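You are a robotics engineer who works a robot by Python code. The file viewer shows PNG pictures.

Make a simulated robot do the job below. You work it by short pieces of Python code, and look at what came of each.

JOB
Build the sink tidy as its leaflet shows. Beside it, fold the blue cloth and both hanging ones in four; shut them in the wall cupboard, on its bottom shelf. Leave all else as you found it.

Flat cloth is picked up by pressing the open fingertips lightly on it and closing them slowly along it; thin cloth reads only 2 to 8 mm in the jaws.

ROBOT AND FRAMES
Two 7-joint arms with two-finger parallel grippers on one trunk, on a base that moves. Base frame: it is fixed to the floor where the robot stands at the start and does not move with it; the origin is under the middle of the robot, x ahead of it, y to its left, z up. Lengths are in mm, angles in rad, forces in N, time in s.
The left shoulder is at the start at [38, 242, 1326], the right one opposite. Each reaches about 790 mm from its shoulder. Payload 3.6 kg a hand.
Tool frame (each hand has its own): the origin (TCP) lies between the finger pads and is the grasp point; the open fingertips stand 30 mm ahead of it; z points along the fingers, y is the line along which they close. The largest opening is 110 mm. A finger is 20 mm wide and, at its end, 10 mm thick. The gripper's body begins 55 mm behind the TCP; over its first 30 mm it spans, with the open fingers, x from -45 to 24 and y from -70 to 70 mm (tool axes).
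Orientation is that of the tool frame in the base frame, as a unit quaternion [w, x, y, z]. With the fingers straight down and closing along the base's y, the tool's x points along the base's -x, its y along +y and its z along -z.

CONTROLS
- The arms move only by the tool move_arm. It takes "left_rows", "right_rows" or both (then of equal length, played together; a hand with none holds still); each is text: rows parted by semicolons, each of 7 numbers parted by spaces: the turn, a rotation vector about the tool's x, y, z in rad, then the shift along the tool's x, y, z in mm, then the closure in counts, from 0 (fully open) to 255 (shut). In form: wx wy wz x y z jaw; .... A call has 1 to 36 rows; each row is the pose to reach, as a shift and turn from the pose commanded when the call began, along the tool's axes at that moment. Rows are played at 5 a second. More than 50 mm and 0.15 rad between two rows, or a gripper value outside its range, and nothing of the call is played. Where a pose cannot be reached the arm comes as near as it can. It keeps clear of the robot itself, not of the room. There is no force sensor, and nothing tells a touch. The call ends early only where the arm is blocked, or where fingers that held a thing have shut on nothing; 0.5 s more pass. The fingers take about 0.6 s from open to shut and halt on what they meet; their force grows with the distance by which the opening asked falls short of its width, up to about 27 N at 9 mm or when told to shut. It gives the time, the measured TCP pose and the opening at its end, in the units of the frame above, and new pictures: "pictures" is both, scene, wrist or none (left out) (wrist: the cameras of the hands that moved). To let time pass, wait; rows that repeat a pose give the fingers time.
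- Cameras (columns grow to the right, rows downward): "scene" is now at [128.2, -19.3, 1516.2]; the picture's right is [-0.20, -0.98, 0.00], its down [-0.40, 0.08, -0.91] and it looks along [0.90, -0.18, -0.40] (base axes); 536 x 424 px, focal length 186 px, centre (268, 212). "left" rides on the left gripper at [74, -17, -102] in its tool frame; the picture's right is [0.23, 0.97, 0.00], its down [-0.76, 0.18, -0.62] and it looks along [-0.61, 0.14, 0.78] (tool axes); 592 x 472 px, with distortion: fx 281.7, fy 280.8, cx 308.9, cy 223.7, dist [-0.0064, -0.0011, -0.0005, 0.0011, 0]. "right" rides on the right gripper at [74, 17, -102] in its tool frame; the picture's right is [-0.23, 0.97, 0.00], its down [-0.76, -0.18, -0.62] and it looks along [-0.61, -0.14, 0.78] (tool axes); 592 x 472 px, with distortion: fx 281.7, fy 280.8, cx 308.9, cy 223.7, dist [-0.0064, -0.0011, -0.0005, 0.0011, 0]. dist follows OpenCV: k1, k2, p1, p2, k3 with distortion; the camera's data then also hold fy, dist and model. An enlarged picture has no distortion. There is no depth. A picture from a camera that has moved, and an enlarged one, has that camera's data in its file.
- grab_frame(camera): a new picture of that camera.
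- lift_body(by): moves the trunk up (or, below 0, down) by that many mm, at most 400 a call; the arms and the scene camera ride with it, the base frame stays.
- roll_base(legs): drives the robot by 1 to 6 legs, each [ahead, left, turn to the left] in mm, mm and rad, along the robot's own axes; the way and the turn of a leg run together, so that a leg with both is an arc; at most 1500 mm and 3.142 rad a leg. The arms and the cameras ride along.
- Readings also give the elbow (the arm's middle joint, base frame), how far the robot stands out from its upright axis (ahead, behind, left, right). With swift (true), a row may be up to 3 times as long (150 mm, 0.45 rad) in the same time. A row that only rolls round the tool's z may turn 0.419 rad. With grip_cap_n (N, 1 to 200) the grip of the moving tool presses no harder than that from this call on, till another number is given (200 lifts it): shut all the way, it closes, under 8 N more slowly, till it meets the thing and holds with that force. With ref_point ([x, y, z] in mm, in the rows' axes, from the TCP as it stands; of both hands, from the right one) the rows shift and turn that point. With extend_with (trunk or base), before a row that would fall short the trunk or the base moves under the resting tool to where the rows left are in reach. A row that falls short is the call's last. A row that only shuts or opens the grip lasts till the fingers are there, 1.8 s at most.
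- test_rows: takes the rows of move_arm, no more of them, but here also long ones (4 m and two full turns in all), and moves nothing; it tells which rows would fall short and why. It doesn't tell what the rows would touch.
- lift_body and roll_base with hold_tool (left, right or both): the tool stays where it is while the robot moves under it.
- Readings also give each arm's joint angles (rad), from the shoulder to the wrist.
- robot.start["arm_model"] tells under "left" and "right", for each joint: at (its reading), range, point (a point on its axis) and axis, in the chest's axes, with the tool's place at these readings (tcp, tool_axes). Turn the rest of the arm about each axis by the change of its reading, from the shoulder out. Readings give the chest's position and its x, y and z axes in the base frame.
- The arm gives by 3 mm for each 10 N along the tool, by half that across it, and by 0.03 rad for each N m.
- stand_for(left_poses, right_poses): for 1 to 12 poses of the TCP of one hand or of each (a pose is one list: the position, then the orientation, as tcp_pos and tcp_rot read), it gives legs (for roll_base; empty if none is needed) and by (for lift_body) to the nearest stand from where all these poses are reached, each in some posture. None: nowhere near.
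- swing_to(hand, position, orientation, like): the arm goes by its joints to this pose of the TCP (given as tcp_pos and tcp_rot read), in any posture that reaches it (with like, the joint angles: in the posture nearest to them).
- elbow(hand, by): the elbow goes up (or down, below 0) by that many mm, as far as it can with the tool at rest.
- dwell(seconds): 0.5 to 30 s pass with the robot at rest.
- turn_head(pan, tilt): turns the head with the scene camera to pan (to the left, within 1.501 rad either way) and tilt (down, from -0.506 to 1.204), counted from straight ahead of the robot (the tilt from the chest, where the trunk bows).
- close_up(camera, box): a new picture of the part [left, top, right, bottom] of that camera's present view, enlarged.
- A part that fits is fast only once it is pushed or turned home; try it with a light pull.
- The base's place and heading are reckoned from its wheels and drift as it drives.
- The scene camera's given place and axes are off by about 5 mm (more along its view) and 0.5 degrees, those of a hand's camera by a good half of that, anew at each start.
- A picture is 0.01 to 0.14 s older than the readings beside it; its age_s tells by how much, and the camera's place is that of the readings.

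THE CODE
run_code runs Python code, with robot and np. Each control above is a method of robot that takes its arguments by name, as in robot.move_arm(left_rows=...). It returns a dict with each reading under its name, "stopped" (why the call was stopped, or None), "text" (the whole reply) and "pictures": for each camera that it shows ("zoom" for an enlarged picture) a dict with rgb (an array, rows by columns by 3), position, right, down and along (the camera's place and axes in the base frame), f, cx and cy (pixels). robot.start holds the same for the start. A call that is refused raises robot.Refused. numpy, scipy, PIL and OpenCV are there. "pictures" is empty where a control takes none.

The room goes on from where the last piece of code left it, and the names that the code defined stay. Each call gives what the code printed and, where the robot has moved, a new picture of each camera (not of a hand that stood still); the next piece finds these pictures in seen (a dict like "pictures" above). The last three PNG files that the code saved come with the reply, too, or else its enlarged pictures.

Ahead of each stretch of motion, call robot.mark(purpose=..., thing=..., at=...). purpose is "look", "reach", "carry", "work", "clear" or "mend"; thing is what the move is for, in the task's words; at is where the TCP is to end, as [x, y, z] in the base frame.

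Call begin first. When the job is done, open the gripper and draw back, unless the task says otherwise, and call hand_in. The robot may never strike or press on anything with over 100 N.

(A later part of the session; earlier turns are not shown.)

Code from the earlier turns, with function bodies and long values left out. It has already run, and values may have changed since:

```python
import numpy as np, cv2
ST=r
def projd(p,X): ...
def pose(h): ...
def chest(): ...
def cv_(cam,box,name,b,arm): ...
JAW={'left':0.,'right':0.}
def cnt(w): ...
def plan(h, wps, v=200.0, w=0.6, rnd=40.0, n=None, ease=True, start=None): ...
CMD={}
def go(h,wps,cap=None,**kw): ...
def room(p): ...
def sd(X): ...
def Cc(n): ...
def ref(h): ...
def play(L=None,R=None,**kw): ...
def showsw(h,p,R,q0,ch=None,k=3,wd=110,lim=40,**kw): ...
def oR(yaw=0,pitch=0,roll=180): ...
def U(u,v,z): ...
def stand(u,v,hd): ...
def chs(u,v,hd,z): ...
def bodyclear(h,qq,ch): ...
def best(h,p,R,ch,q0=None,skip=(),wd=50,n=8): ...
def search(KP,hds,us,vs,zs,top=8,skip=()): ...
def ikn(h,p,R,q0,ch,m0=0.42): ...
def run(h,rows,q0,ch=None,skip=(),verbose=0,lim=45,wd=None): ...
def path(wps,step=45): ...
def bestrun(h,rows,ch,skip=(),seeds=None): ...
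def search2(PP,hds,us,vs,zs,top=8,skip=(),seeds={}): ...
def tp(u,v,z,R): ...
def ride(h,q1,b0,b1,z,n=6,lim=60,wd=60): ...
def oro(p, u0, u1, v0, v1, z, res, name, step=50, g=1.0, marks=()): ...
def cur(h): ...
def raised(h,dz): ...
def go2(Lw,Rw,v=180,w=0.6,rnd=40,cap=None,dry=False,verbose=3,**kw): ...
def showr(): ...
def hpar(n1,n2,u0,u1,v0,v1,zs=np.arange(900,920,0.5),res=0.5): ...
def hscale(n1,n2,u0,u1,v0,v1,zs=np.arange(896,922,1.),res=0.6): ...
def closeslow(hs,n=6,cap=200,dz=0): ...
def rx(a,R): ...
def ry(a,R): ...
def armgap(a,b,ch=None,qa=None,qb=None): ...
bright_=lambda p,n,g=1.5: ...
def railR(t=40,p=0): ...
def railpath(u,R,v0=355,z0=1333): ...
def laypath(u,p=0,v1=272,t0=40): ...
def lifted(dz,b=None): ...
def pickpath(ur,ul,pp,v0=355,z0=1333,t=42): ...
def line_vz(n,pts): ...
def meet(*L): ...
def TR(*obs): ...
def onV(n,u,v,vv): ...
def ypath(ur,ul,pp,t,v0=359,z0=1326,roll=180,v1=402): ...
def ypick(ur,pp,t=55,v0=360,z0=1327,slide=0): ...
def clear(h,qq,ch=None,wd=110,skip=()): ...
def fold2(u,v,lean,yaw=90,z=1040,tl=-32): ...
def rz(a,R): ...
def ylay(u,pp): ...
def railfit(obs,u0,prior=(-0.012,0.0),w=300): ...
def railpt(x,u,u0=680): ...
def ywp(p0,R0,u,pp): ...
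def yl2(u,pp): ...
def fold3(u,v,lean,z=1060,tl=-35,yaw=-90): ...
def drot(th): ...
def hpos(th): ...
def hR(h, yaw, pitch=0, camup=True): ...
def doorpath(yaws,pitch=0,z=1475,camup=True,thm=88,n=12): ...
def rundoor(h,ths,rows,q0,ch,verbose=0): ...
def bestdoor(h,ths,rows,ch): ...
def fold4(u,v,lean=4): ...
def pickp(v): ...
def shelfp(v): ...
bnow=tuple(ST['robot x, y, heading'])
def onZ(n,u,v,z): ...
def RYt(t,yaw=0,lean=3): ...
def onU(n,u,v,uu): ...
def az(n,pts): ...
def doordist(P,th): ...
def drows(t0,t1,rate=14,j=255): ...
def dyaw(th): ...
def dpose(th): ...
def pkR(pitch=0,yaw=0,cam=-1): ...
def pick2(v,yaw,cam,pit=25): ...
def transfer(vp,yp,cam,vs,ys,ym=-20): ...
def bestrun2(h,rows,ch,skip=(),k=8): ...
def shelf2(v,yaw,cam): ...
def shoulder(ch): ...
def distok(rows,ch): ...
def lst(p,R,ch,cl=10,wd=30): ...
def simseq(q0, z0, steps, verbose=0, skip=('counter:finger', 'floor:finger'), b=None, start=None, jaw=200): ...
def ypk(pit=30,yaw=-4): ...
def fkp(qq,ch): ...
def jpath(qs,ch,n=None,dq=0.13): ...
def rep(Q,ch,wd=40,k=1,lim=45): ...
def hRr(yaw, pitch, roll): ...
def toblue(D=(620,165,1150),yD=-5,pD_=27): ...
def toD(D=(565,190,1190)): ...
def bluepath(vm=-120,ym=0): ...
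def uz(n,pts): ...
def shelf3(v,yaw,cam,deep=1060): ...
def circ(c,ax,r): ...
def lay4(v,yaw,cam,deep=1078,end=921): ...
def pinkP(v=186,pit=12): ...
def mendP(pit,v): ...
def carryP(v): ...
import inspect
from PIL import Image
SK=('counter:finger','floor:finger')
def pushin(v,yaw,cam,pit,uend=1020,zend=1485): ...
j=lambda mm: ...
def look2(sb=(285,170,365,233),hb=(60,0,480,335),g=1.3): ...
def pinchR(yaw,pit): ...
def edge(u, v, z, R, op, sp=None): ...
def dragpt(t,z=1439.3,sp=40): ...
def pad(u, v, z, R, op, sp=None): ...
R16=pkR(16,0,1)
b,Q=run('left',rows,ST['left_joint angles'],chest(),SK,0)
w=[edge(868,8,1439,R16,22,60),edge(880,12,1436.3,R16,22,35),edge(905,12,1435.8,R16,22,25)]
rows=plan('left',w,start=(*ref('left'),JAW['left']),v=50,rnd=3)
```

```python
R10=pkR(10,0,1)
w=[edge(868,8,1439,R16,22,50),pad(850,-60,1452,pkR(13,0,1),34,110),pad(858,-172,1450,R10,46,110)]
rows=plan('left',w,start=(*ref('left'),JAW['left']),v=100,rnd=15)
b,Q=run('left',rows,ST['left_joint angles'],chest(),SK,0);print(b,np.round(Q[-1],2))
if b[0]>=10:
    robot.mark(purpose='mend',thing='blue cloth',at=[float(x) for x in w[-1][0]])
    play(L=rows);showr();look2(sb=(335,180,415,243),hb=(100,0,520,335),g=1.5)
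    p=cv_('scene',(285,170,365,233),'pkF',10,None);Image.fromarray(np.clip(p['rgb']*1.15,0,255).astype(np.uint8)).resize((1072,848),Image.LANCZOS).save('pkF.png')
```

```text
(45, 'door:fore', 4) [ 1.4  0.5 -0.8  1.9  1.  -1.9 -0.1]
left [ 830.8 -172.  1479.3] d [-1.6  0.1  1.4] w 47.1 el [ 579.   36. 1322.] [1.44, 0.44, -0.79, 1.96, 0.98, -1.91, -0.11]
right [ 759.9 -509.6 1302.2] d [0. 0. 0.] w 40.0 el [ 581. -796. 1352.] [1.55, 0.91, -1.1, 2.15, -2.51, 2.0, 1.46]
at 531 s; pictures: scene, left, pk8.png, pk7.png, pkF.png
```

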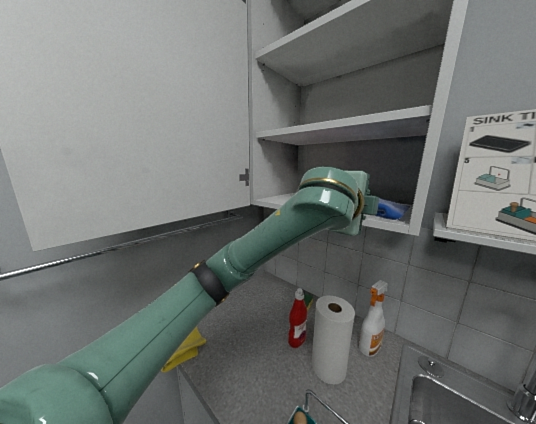

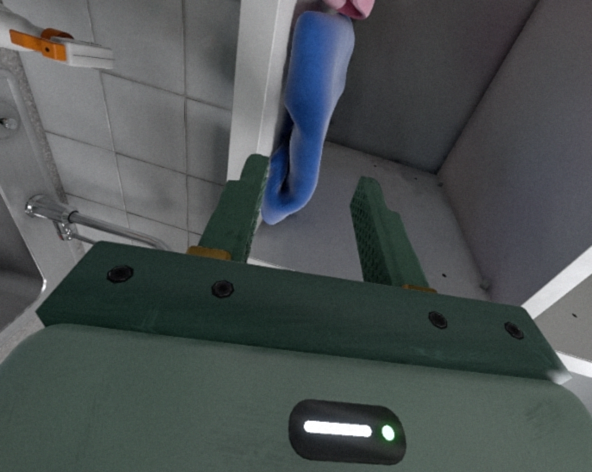

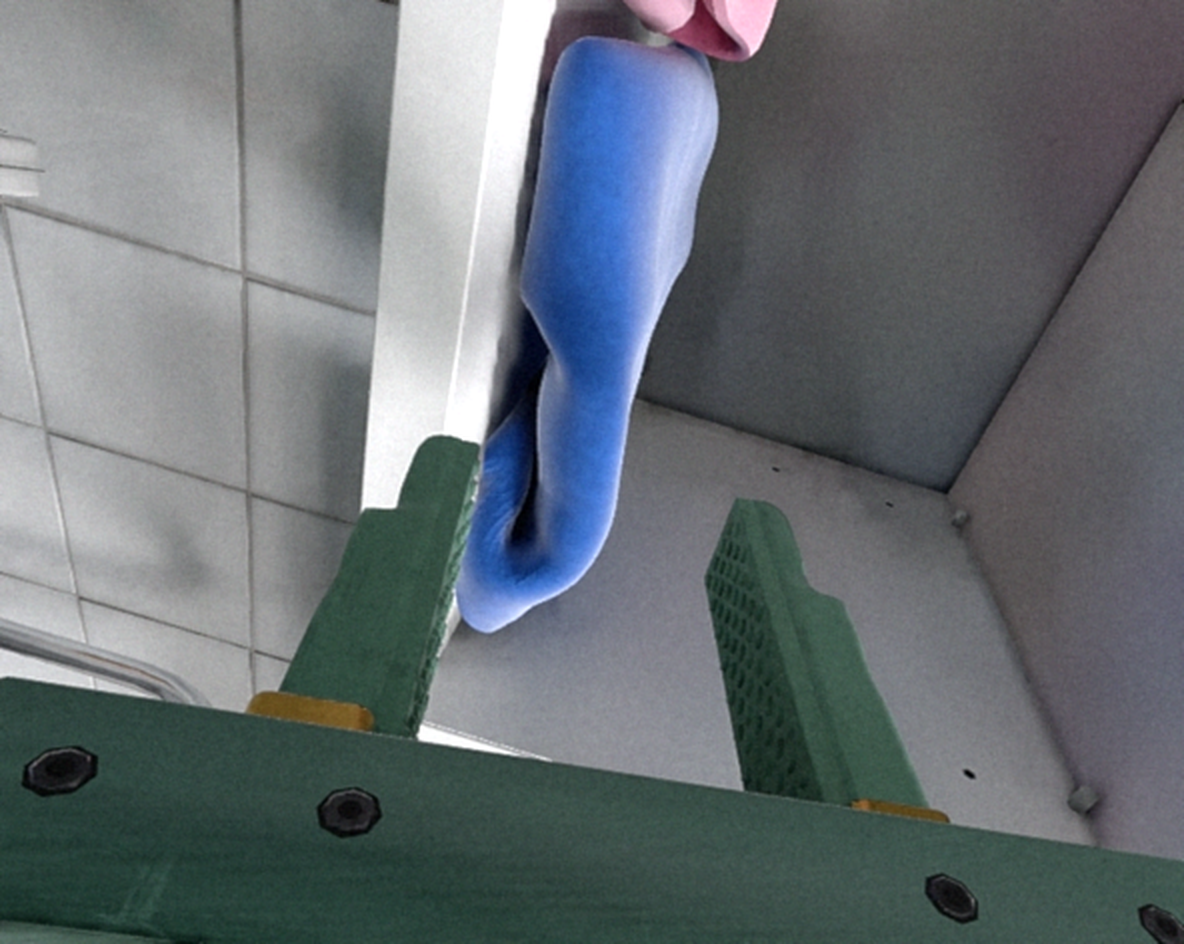

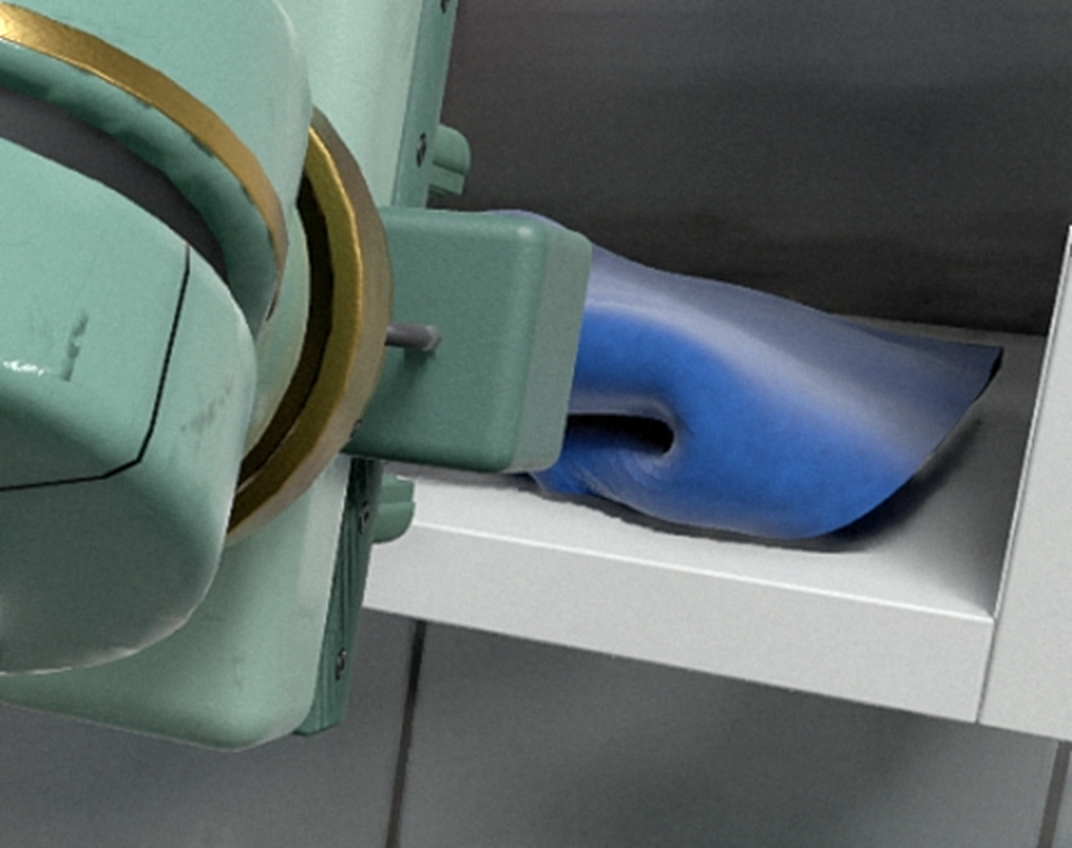

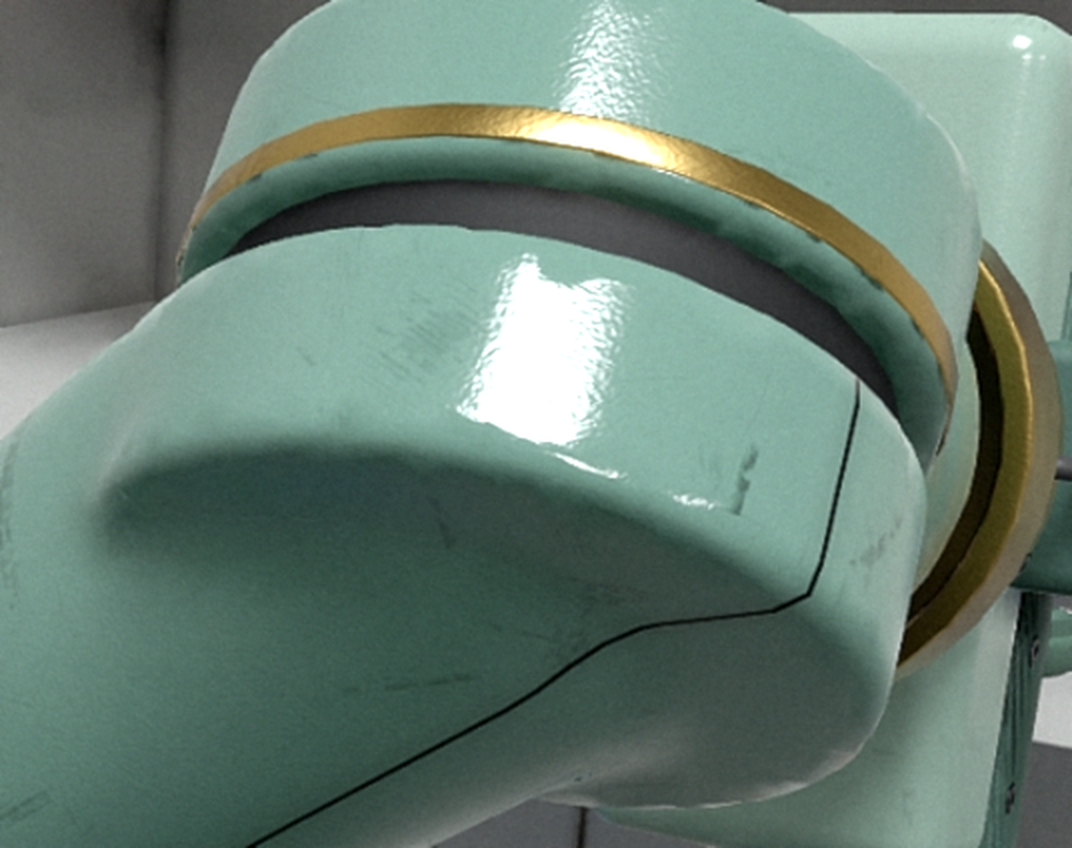

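```python
print('Z inner',TR(('pk7',668,437),('pk8',520,540)))
print('left foot',TR(('pk6',597,468),('pk8',524,297)),'roof left',TR(('pk6',612,451),('pk8',549,352)))
print('roof',TR(('pk6',690,461),('pk8',538,440)),'tuck tip',TR(('pk7',533,478),('pk8',497,425)))
print('spine top',TR(('pk6',690,405),('pk8',628,410)))
print('left end',TR(('pk6',464,440),('pk8',585,38)),'right end',TR(('pk7',850,525),('pk8',487,632)))
print('far right corner',[onZ('pk7',1000,348,z) for z in(1445,1450,1455)])
```

```text
Z inner (array([ 910.9, -211.6, 1451.2]), array([0.3, 0.3]))
left foot (array([ 921.5, -152.5, 1439.5]), array([0.2, 0.2])) roof left (array([ 910.4, -159.8, 1449.6]), array([0.1, 0.1]))
roof (array([ 919. , -185.7, 1449. ]), array([0.7, 0.7])) tuck tip (array([ 927.5, -188.7, 1436.3]), array([0.4, 0.4]))
spine top (array([ 939.3, -179.1, 1468.2]), array([1.5, 1.5]))
left end (array([ 913.2, -101. , 1444.6]), array([0.4, 0.4])) right end (array([ 903.6, -240.7, 1445.1]), array([3.4, 3.4]))
far right corner [array([1089. , -249.1, 1445. ]), array([1057.8, -250.3, 1450. ]), array([1026.6, -251.5, 1455. ])]
at 531 s; pictures: none, as the robot has not moved
```

```python
R11=pkR(11,0,1)
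w=[pad(885,-171.5,1446.6,R11,40,40),pad(922,-171.5,1446.2,R11,36,35)]
rows=plan('left',w,start=(*ref('left'),JAW['left']),v=40,rnd=3)
b,Q=run('left',rows,ST['left_joint angles'],chest(),SK,0);print(b)
if b[0]>=10:
    robot.mark(purpose='mend',thing='blue cloth',at=[float(x) for x in w[-1][0]])
    play(L=rows);showr();look2(sb=(335,180,415,243),hb=(100,0,520,335),g=1.5)
```

```text
(44, 'floor:body', 10)
STOPPED: stopped in row 10 (left hand): the arm was blocked; the commanded pose is now the measured one
off left [-26.7   0.7   4.3] 0.037
clock: 533.4
left_tcp_pos: [850.1, -251.3, 1473.9]
left_tcp_rot: [0.457, 0.581, 0.524, 0.423]
left_gripper_width: 39.6
left_joint angles: [1.468, 0.401, -0.815, 1.784, 0.948, -1.78, -0.225]
left_elbow: [585.9, -30.2, 1327.9]
right_tcp_pos: [709.9, -576.6, 1302.5]
right_tcp_rot: [-0.18, 0.853, -0.44, 0.215]
right_gripper_width: 40.0
right_joint angles: [1.553, 0.906, -1.1, 2.149, -2.51, 2.002, 1.461]
right_elbow: [507.0, -846.1, 1352.0]
left joints allow a turn about the tool's z of: [3.142, -4.014]
trunk travel left (down, up): [-465.0, 298.0]
robot x, y, heading: [254.5, -375.8, 0.004]
stands out: [630.0, 310.0, 420.0, 540.0]
chest position: [271.2, -375.0, 1351.3]
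chest axes: [[0.9992, 0.0033, -0.0398], [-0.0033, 1.0, -0.0002], [0.0398, 0.0003, 0.9992]]
head pan, tilt: [0.62, 0.25]
stopped in row 10 (left hand): the arm was blocked; the commanded pose is now the measured one
Traceback (most recent call last):
  File "code346", line 7, in <module>
    play(L=rows);showr();look2(sb=(335,180,415,243),hb=(100,0,520,335),g=1.5)
    ~~~~^^^^^^^^
  File "code60", line 19, in play
    if bad: print(r['text']);raise RuntimeError('move ended early')
                             ^^^^^^^^^^^^^^^^^^^^^^^^^^^^^^^^^^^^^^
RuntimeError: move ended early
at 533 s; pictures: scene, left
```

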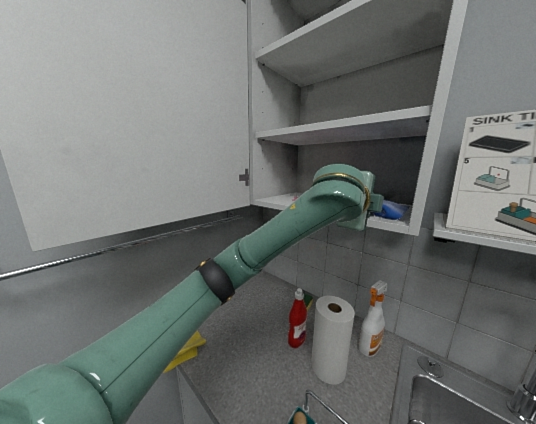

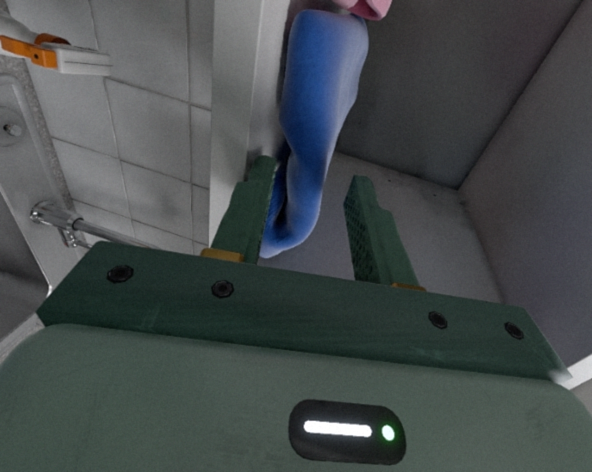

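```python
showr();look2(sb=(335,180,415,243),hb=(150,100,350,260),g=1.5)
p,R=pose('left');print('pitch',np.degrees(np.arcsin(-R.apply([0,0,1])[2])),'yaw',room(R.apply([0,0,1])))
for y,z in((-19.8,30),(-29.8,30),(-29.8,15),(-34,15),(-34,10),(-29.8,10)):
    e=p+R.apply([10,y,z]);print(y,z,room(e).round(1),(projd(Cc('pk8'),e[None])[0]*2).round())
print(bnow)
```

```text
left [ 869.4 -173.2 1473.9] d [0. 0. 0.] w 39.6 el [ 586.   23. 1328.] [1.47, 0.4, -0.82, 1.78, 0.95, -1.78, -0.22]
right [ 759.2 -509.9 1302.5] d [0. 0. 0.] w 40.0 el [ 582. -797. 1352.] [1.55, 0.91, -1.1, 2.15, -2.51, 2.0, 1.46]
pitch 12.966309272927056 yaw [ 1.   0.  -0.2]
-19.8 30 [ 894.2 -162.9 1448. ] [769. 355.]
-29.8 30 [ 891.9 -162.8 1438.3] [652. 330.]
-29.8 15 [ 877.3 -162.8 1441.6] [626. 412.]
-34 15 [ 876.4 -162.8 1437.5] [571. 401.]
-34 10 [ 871.5 -162.8 1438.7] [560. 432.]
-29.8 10 [ 872.5 -162.8 1442.7] [616. 443.]
(254.0, -375.3, -0.002)
at 533 s; pictures: pk8.png, pk7.png
```

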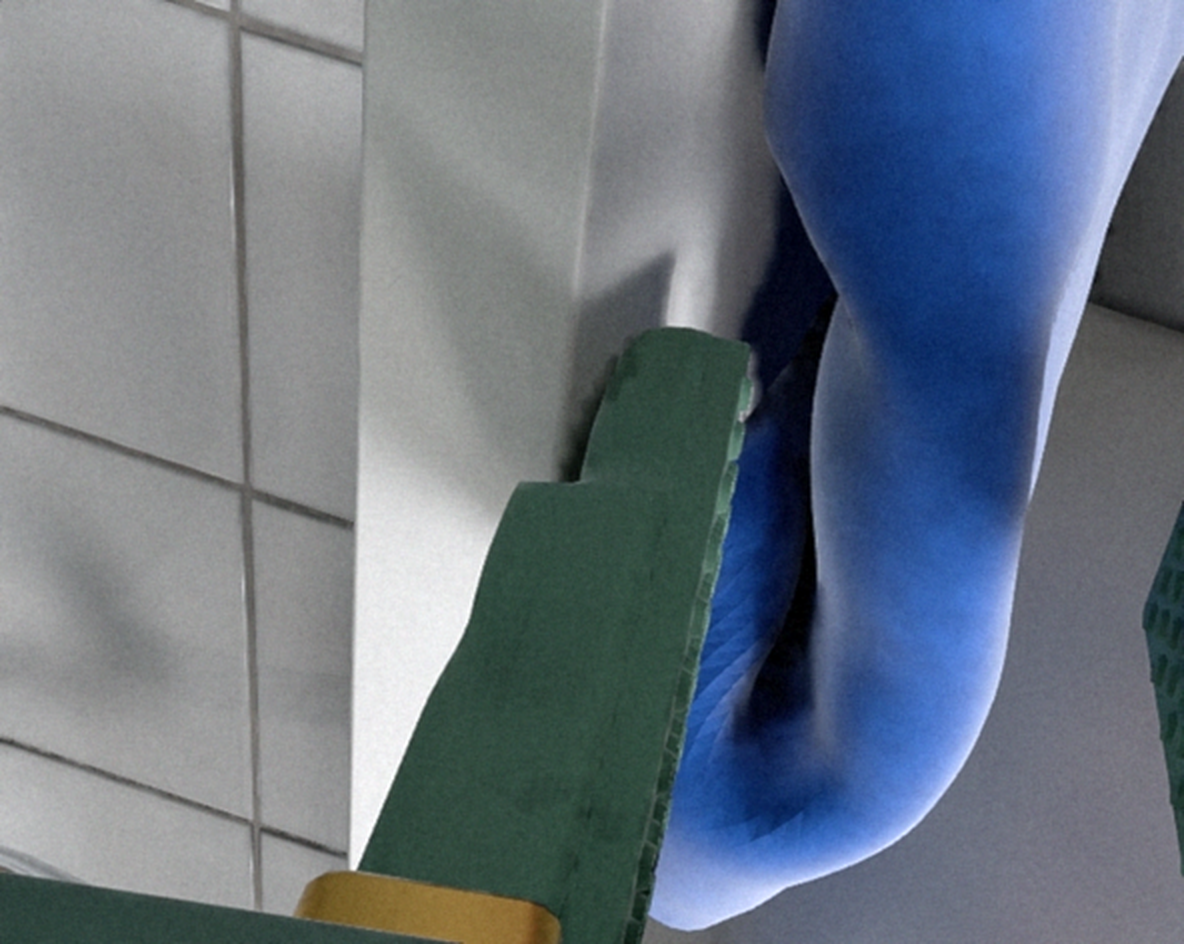

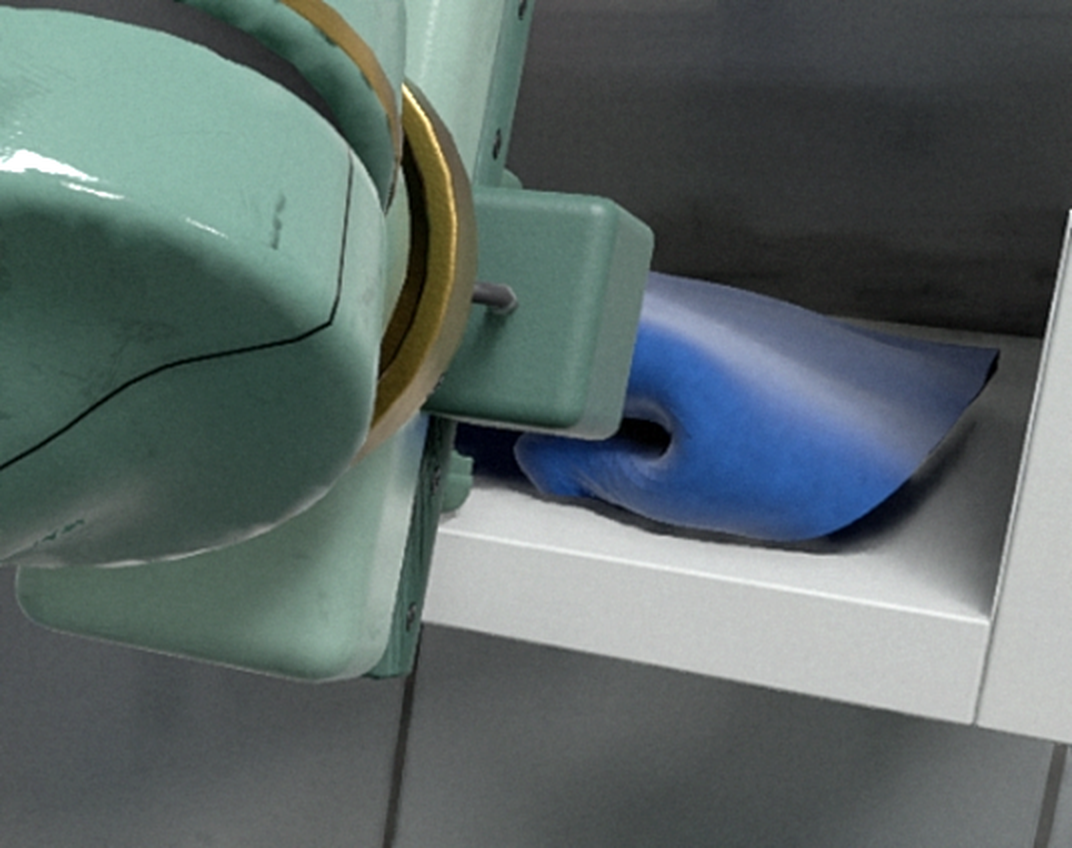

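```python
bnow=(254.5,-375.8,0.004);CMD.clear();JAW['left']=cnt(39.6)
R21=pkR(21,0,1)
w=[edge(892,-171.5,1438.5,R21,38,25),edge(918,-171.5,1437.8,R21,36,20)]
rows=plan('left',w,start=(*ref('left'),JAW['left']),v=25,w=0.4,rnd=3)
b,Q=run('left',rows,ST['left_joint angles'],chest(),SK,0);print(b,[room(r[0]+r[1].apply([0,-35,3])).round(1).tolist() for r in rows[::2]])
if b[0]>=10:
    robot.mark(purpose='mend',thing='blue cloth',at=[float(x) for x in w[-1][0]])
    play(L=rows);showr();look2(sb=(335,180,415,243),hb=(150,60,450,300),g=1.5)
```

```text
(49, 'floor:body', 10) [[864.5, -172.6, 1439.5], [864.9, -171.7, 1442.3], [872.1, -171.5, 1442.1], [879.5, -171.5, 1441.6], [886.9, -171.5, 1441.2], [890.3, -171.5, 1440.9]]
off left [-6.7  0.3  0.7] 0.014
left [ 893.4 -171.8 1475.4] d [-6.7  0.3  0.7] w 35.9 el [ 594.    3. 1351.] [1.54, 0.33, -0.8, 1.57, 1.09, -1.83, -0.28]
right [ 757.6 -509.9 1303. ] d [0. 0. 0.] w 40.0 el [ 581. -796. 1352.] [1.55, 0.91, -1.1, 2.15, -2.51, 2.0, 1.46]
at 536 s; pictures: scene, left, pk8.png, pk7.png
```

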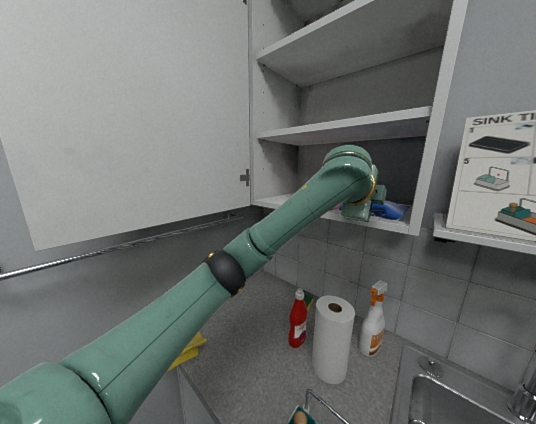

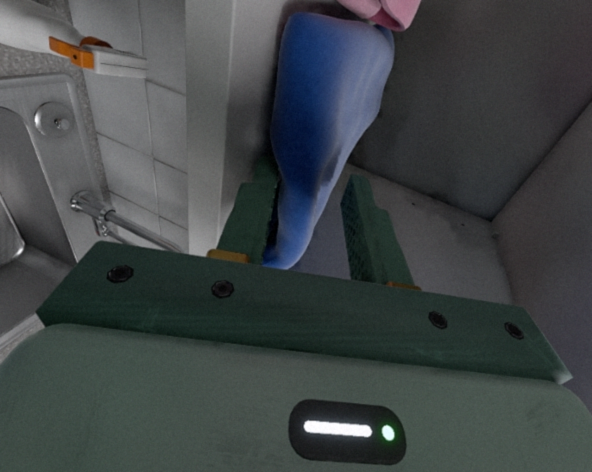

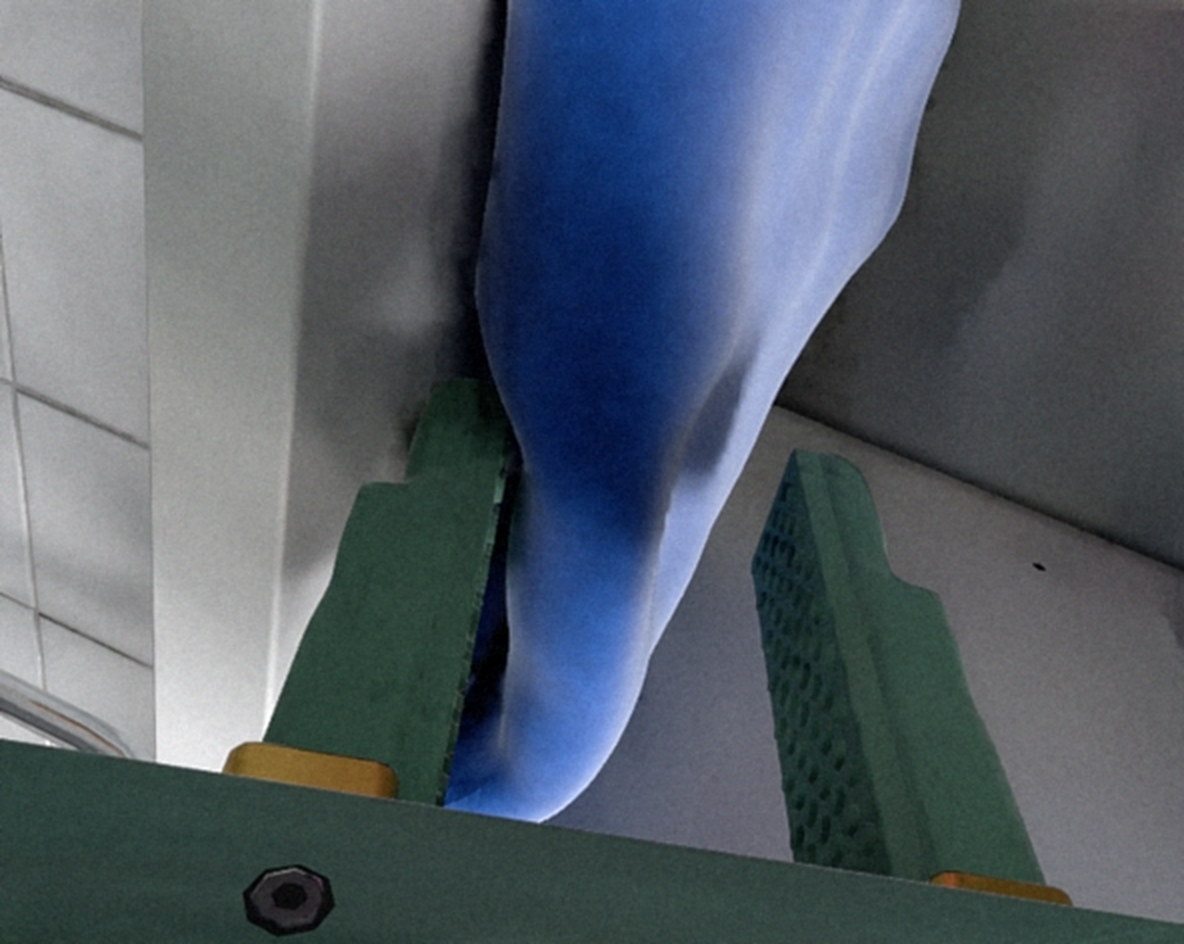

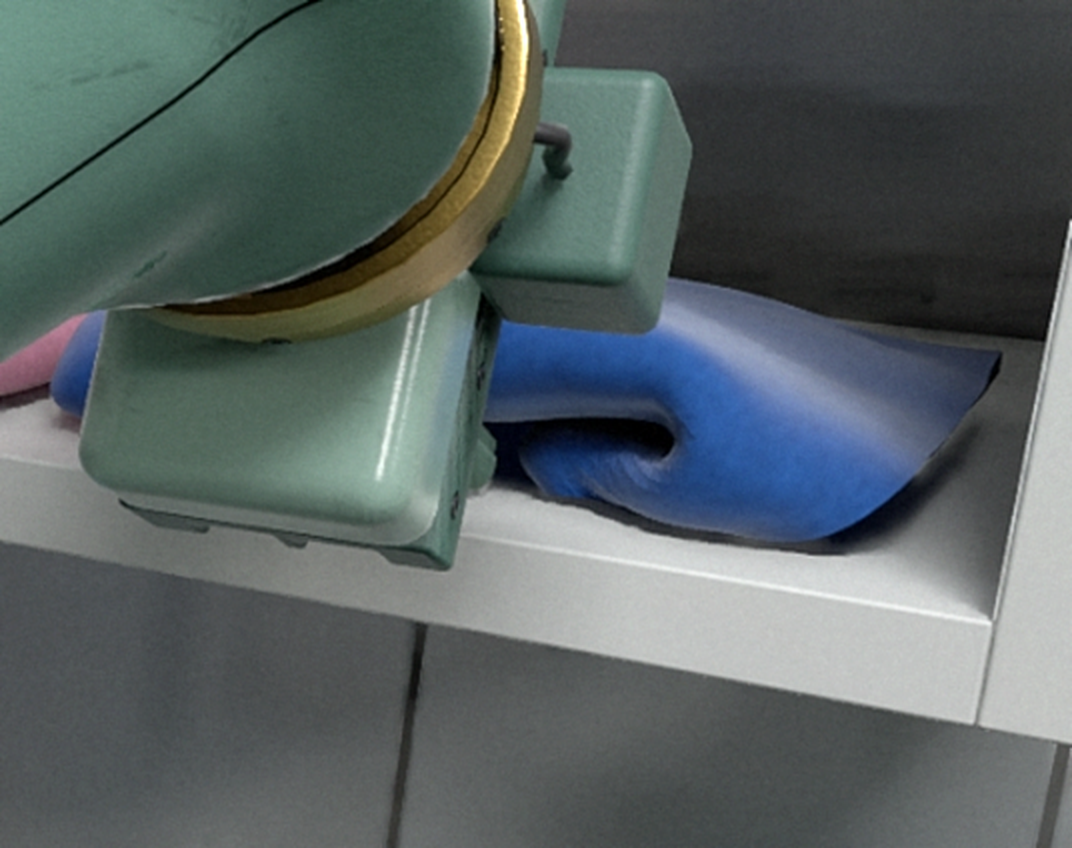

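```python
w=[edge(917,-171.5,1441,R21,36,15),edge(922,-171.5,1441,R21,34,15)]
go('left',w,v=15,rnd=1);showr();look2(sb=(335,180,415,243),hb=(150,60,450,300),g=1.5)
print('spine front',[onV('pk8',600,500,v) for v in(-171,)])
```

```text
off left [-3.2  0.3 -2.8] 0.015
left [ 900.4 -171.5 1474.2] d [-3.2  0.3 -2.8] w 33.0 el [ 595.    1. 1352.] [1.55, 0.32, -0.8, 1.55, 1.08, -1.8, -0.3]
right [ 758.9 -509.8 1302.6] d [0. 0. 0.] w 40.0 el [ 581. -796. 1352.] [1.56, 0.91, -1.1, 2.15, -2.51, 2.0, 1.46]
spine front [array([ 921.2, -171. , 1458.7])]
at 537 s; pictures: scene, left, pk8.png, pk7.png
```

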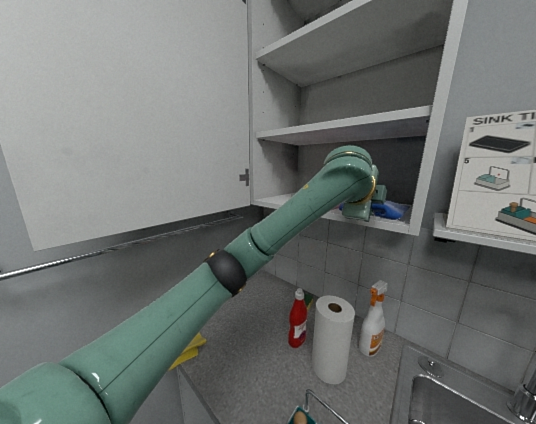

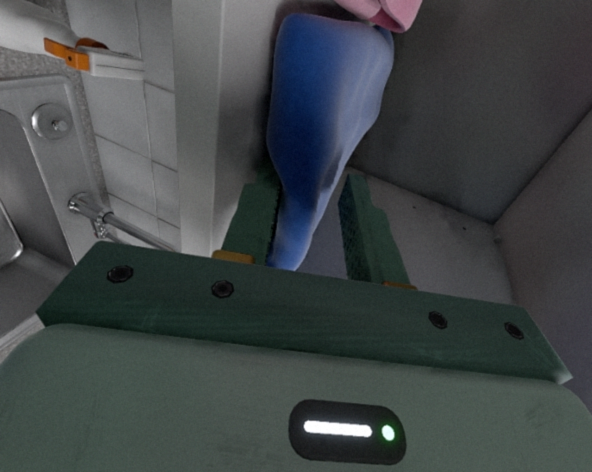

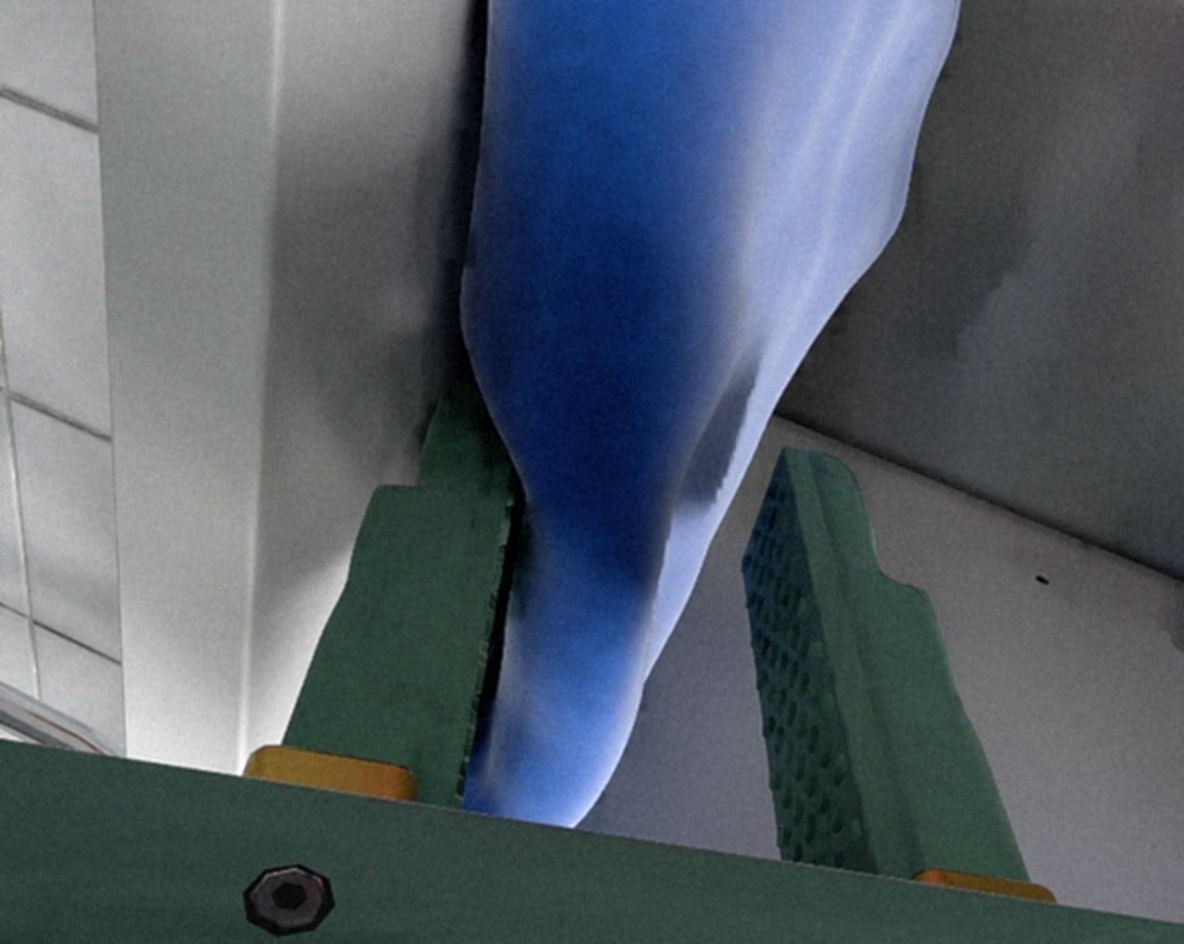

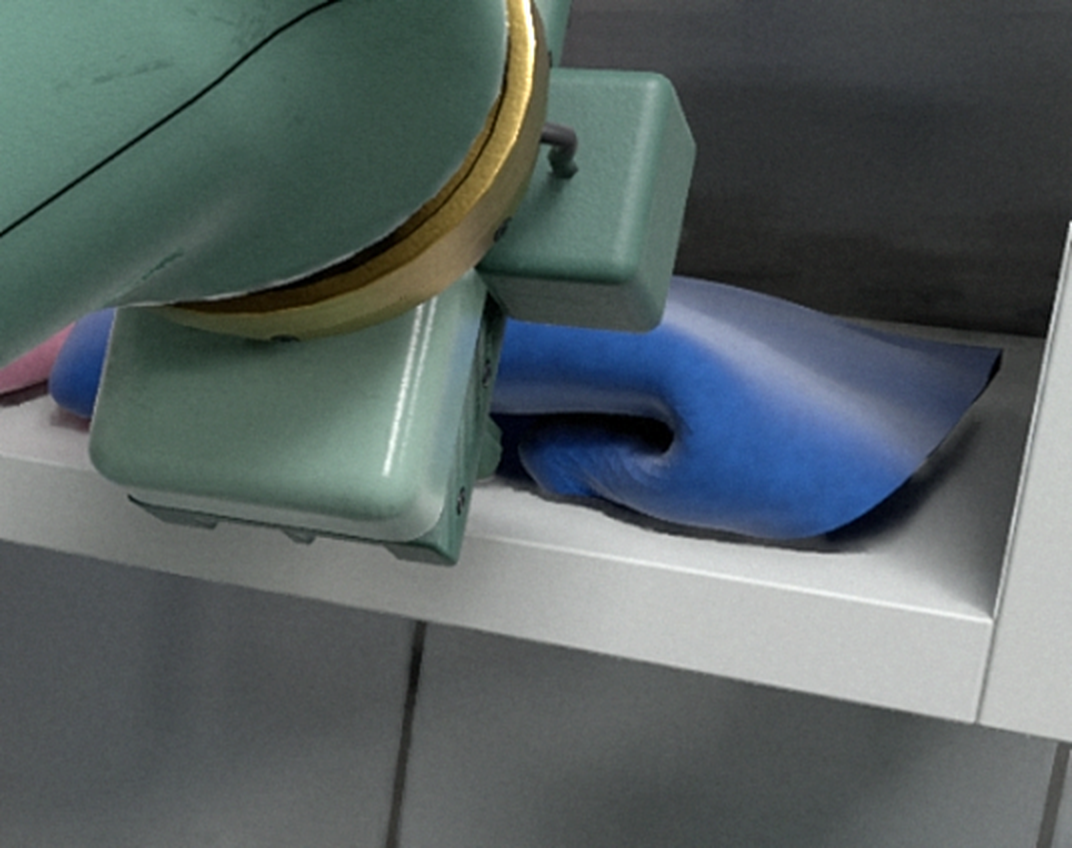

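```python
closeslow(['left'],3);showr();look2(sb=(335,180,415,243),hb=(150,60,450,300),g=1.5)
```

```text
off left [-2.   1.2 -4.3] 0.017
left [ 901.6 -170.5 1472.7] d [-2.   1.2 -4.3] w 9.2 el [ 595.    2. 1351.] [1.54, 0.33, -0.8, 1.55, 1.08, -1.8, -0.3]
right [ 760.  -509.7 1302. ] d [0. 0. 0.] w 40.0 el [ 581. -796. 1352.] [1.55, 0.91, -1.1, 2.15, -2.51, 2.0, 1.46]
at 544 s; pictures: scene, left, pk8.png, pk7.png
```

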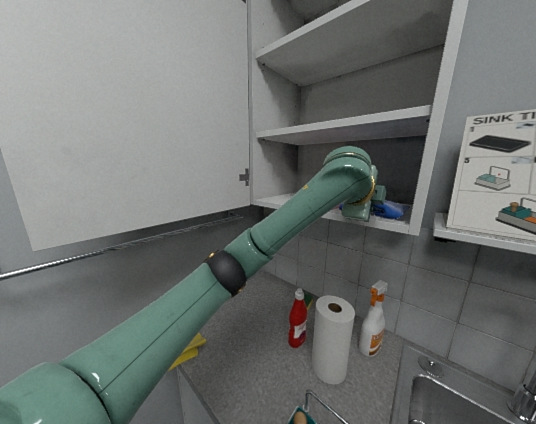

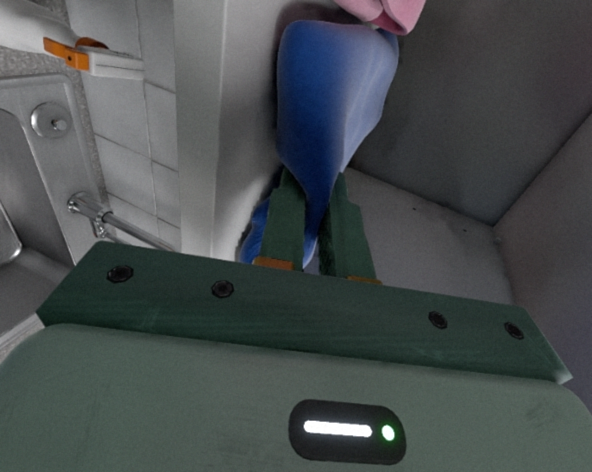

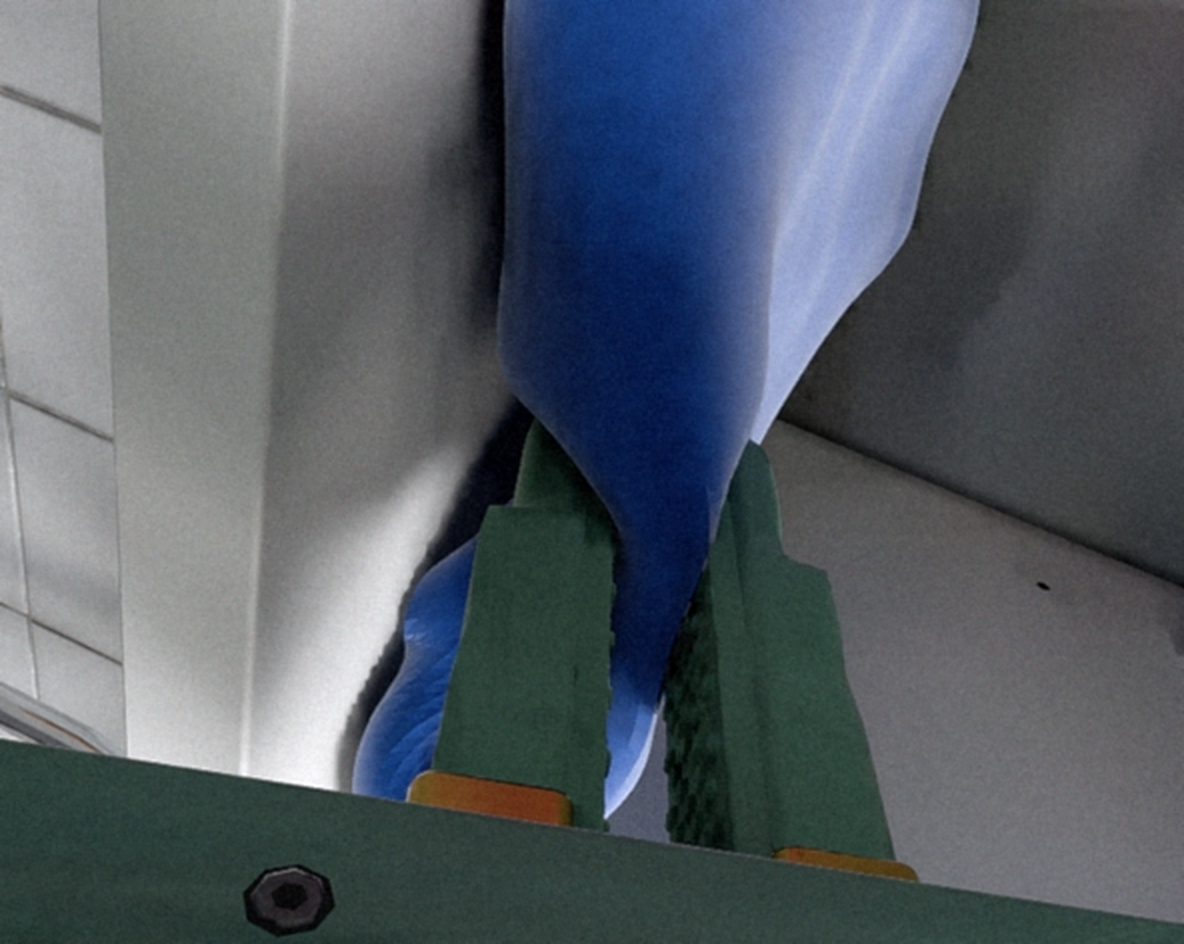

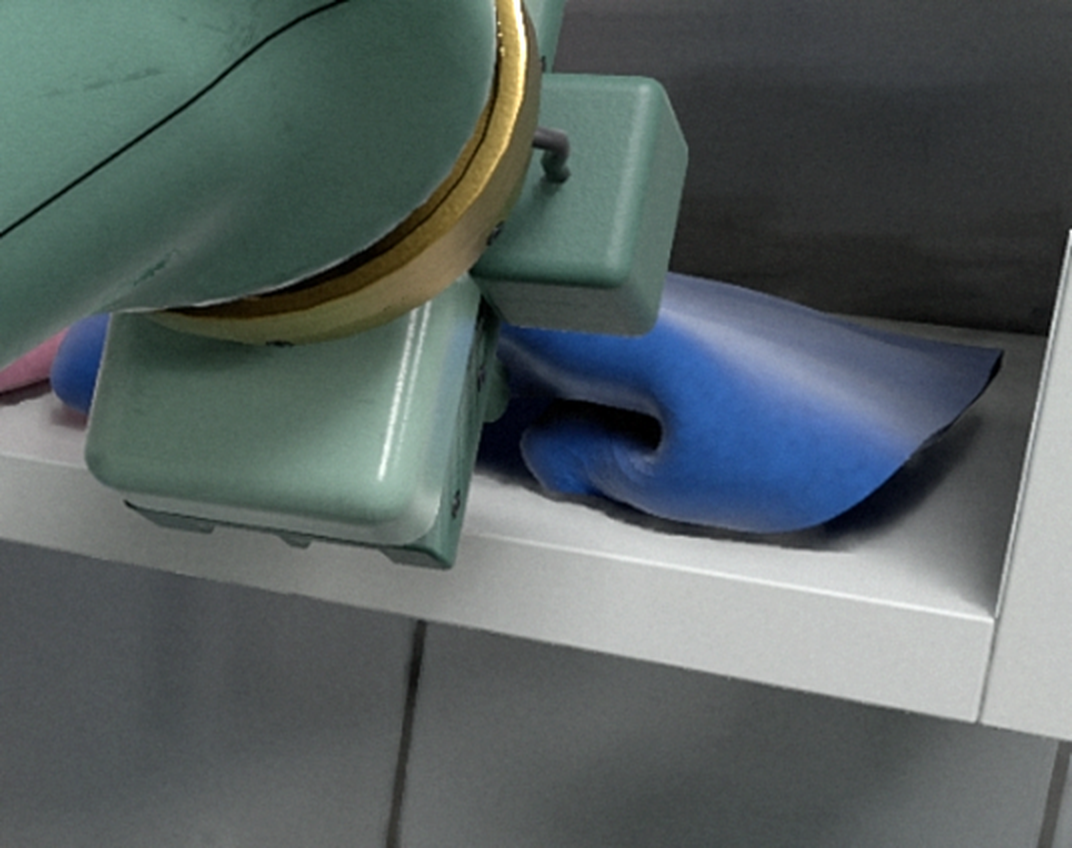

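```python
CMD.clear()
w=[tp(880,-174,1478,pkR(18,0,1))+(0,70),tp(800,-177,1520,pkR(14,0,1))+(0,90),tp(765,-178,1535,pkR(12,0,1))+(0,80),tp(770,-178,1505,pkR(12,0,1))+(0,70)]
rows=plan('left',w,start=(*ref('left'),JAW['left']),v=80,rnd=15)
b,Q=run('left',rows,ST['left_joint angles'],chest(),SK,3,lim=60);print(b)
if b[0]>=10:
    robot.mark(purpose='mend',thing='blue cloth',at=[float(x) for x in w[-1][0]])
    play(L=rows);showr();look2(sb=(310,150,450,260),hb=(0,0,420,335),g=1.3)
```

```text
l 0 [ 899. -171. 1474.] el [ 595.    3. 1350.] [1.54, 0.33, -0.8, 1.56, 1.08, -1.81, -0.29] {'floor': (50, 'body'), 'sideR': (52, 'body')}
l 3 [ 864. -173. 1484.] el [ 590.   15. 1346.] [1.53, 0.37, -0.78, 1.73, 1.12, -1.92, -0.19] {}
l 6 [ 820. -175. 1503.] el [ 586.   24. 1353.] [1.55, 0.4, -0.76, 1.88, 1.22, -2.08, -0.06] {}
l 9 [ 774. -177. 1526.] el [ 583.   30. 1370.] [1.6, 0.42, -0.74, 2.01, 1.37, -2.27, 0.11] {}
l 12 [ 738. -178. 1535.] el [ 577.   39. 1385.] [1.65, 0.45, -0.74, 2.12, 1.51, -2.39, 0.27] {}
l 15 [ 741. -178. 1511.] el [ 576.   44. 1366.] [1.59, 0.47, -0.76, 2.18, 1.45, -2.37, 0.27] {'lim': (57, '')}
(50, 'floor:body', 0)
left [ 740.1 -178.4 1510.6] d [-0.6 -0.3 -0.6] w 9.0 el [ 574.   45. 1368.] [1.59, 0.48, -0.76, 2.18, 1.46, -2.37, 0.28]
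right [ 759.9 -509.8 1302.1] d [0. 0. 0.] w 40.0 el [ 580. -796. 1352.] [1.55, 0.91, -1.1, 2.15, -2.51, 2.0, 1.46]
at 548 s; pictures: scene, left, pk8.png, pk7.png
```

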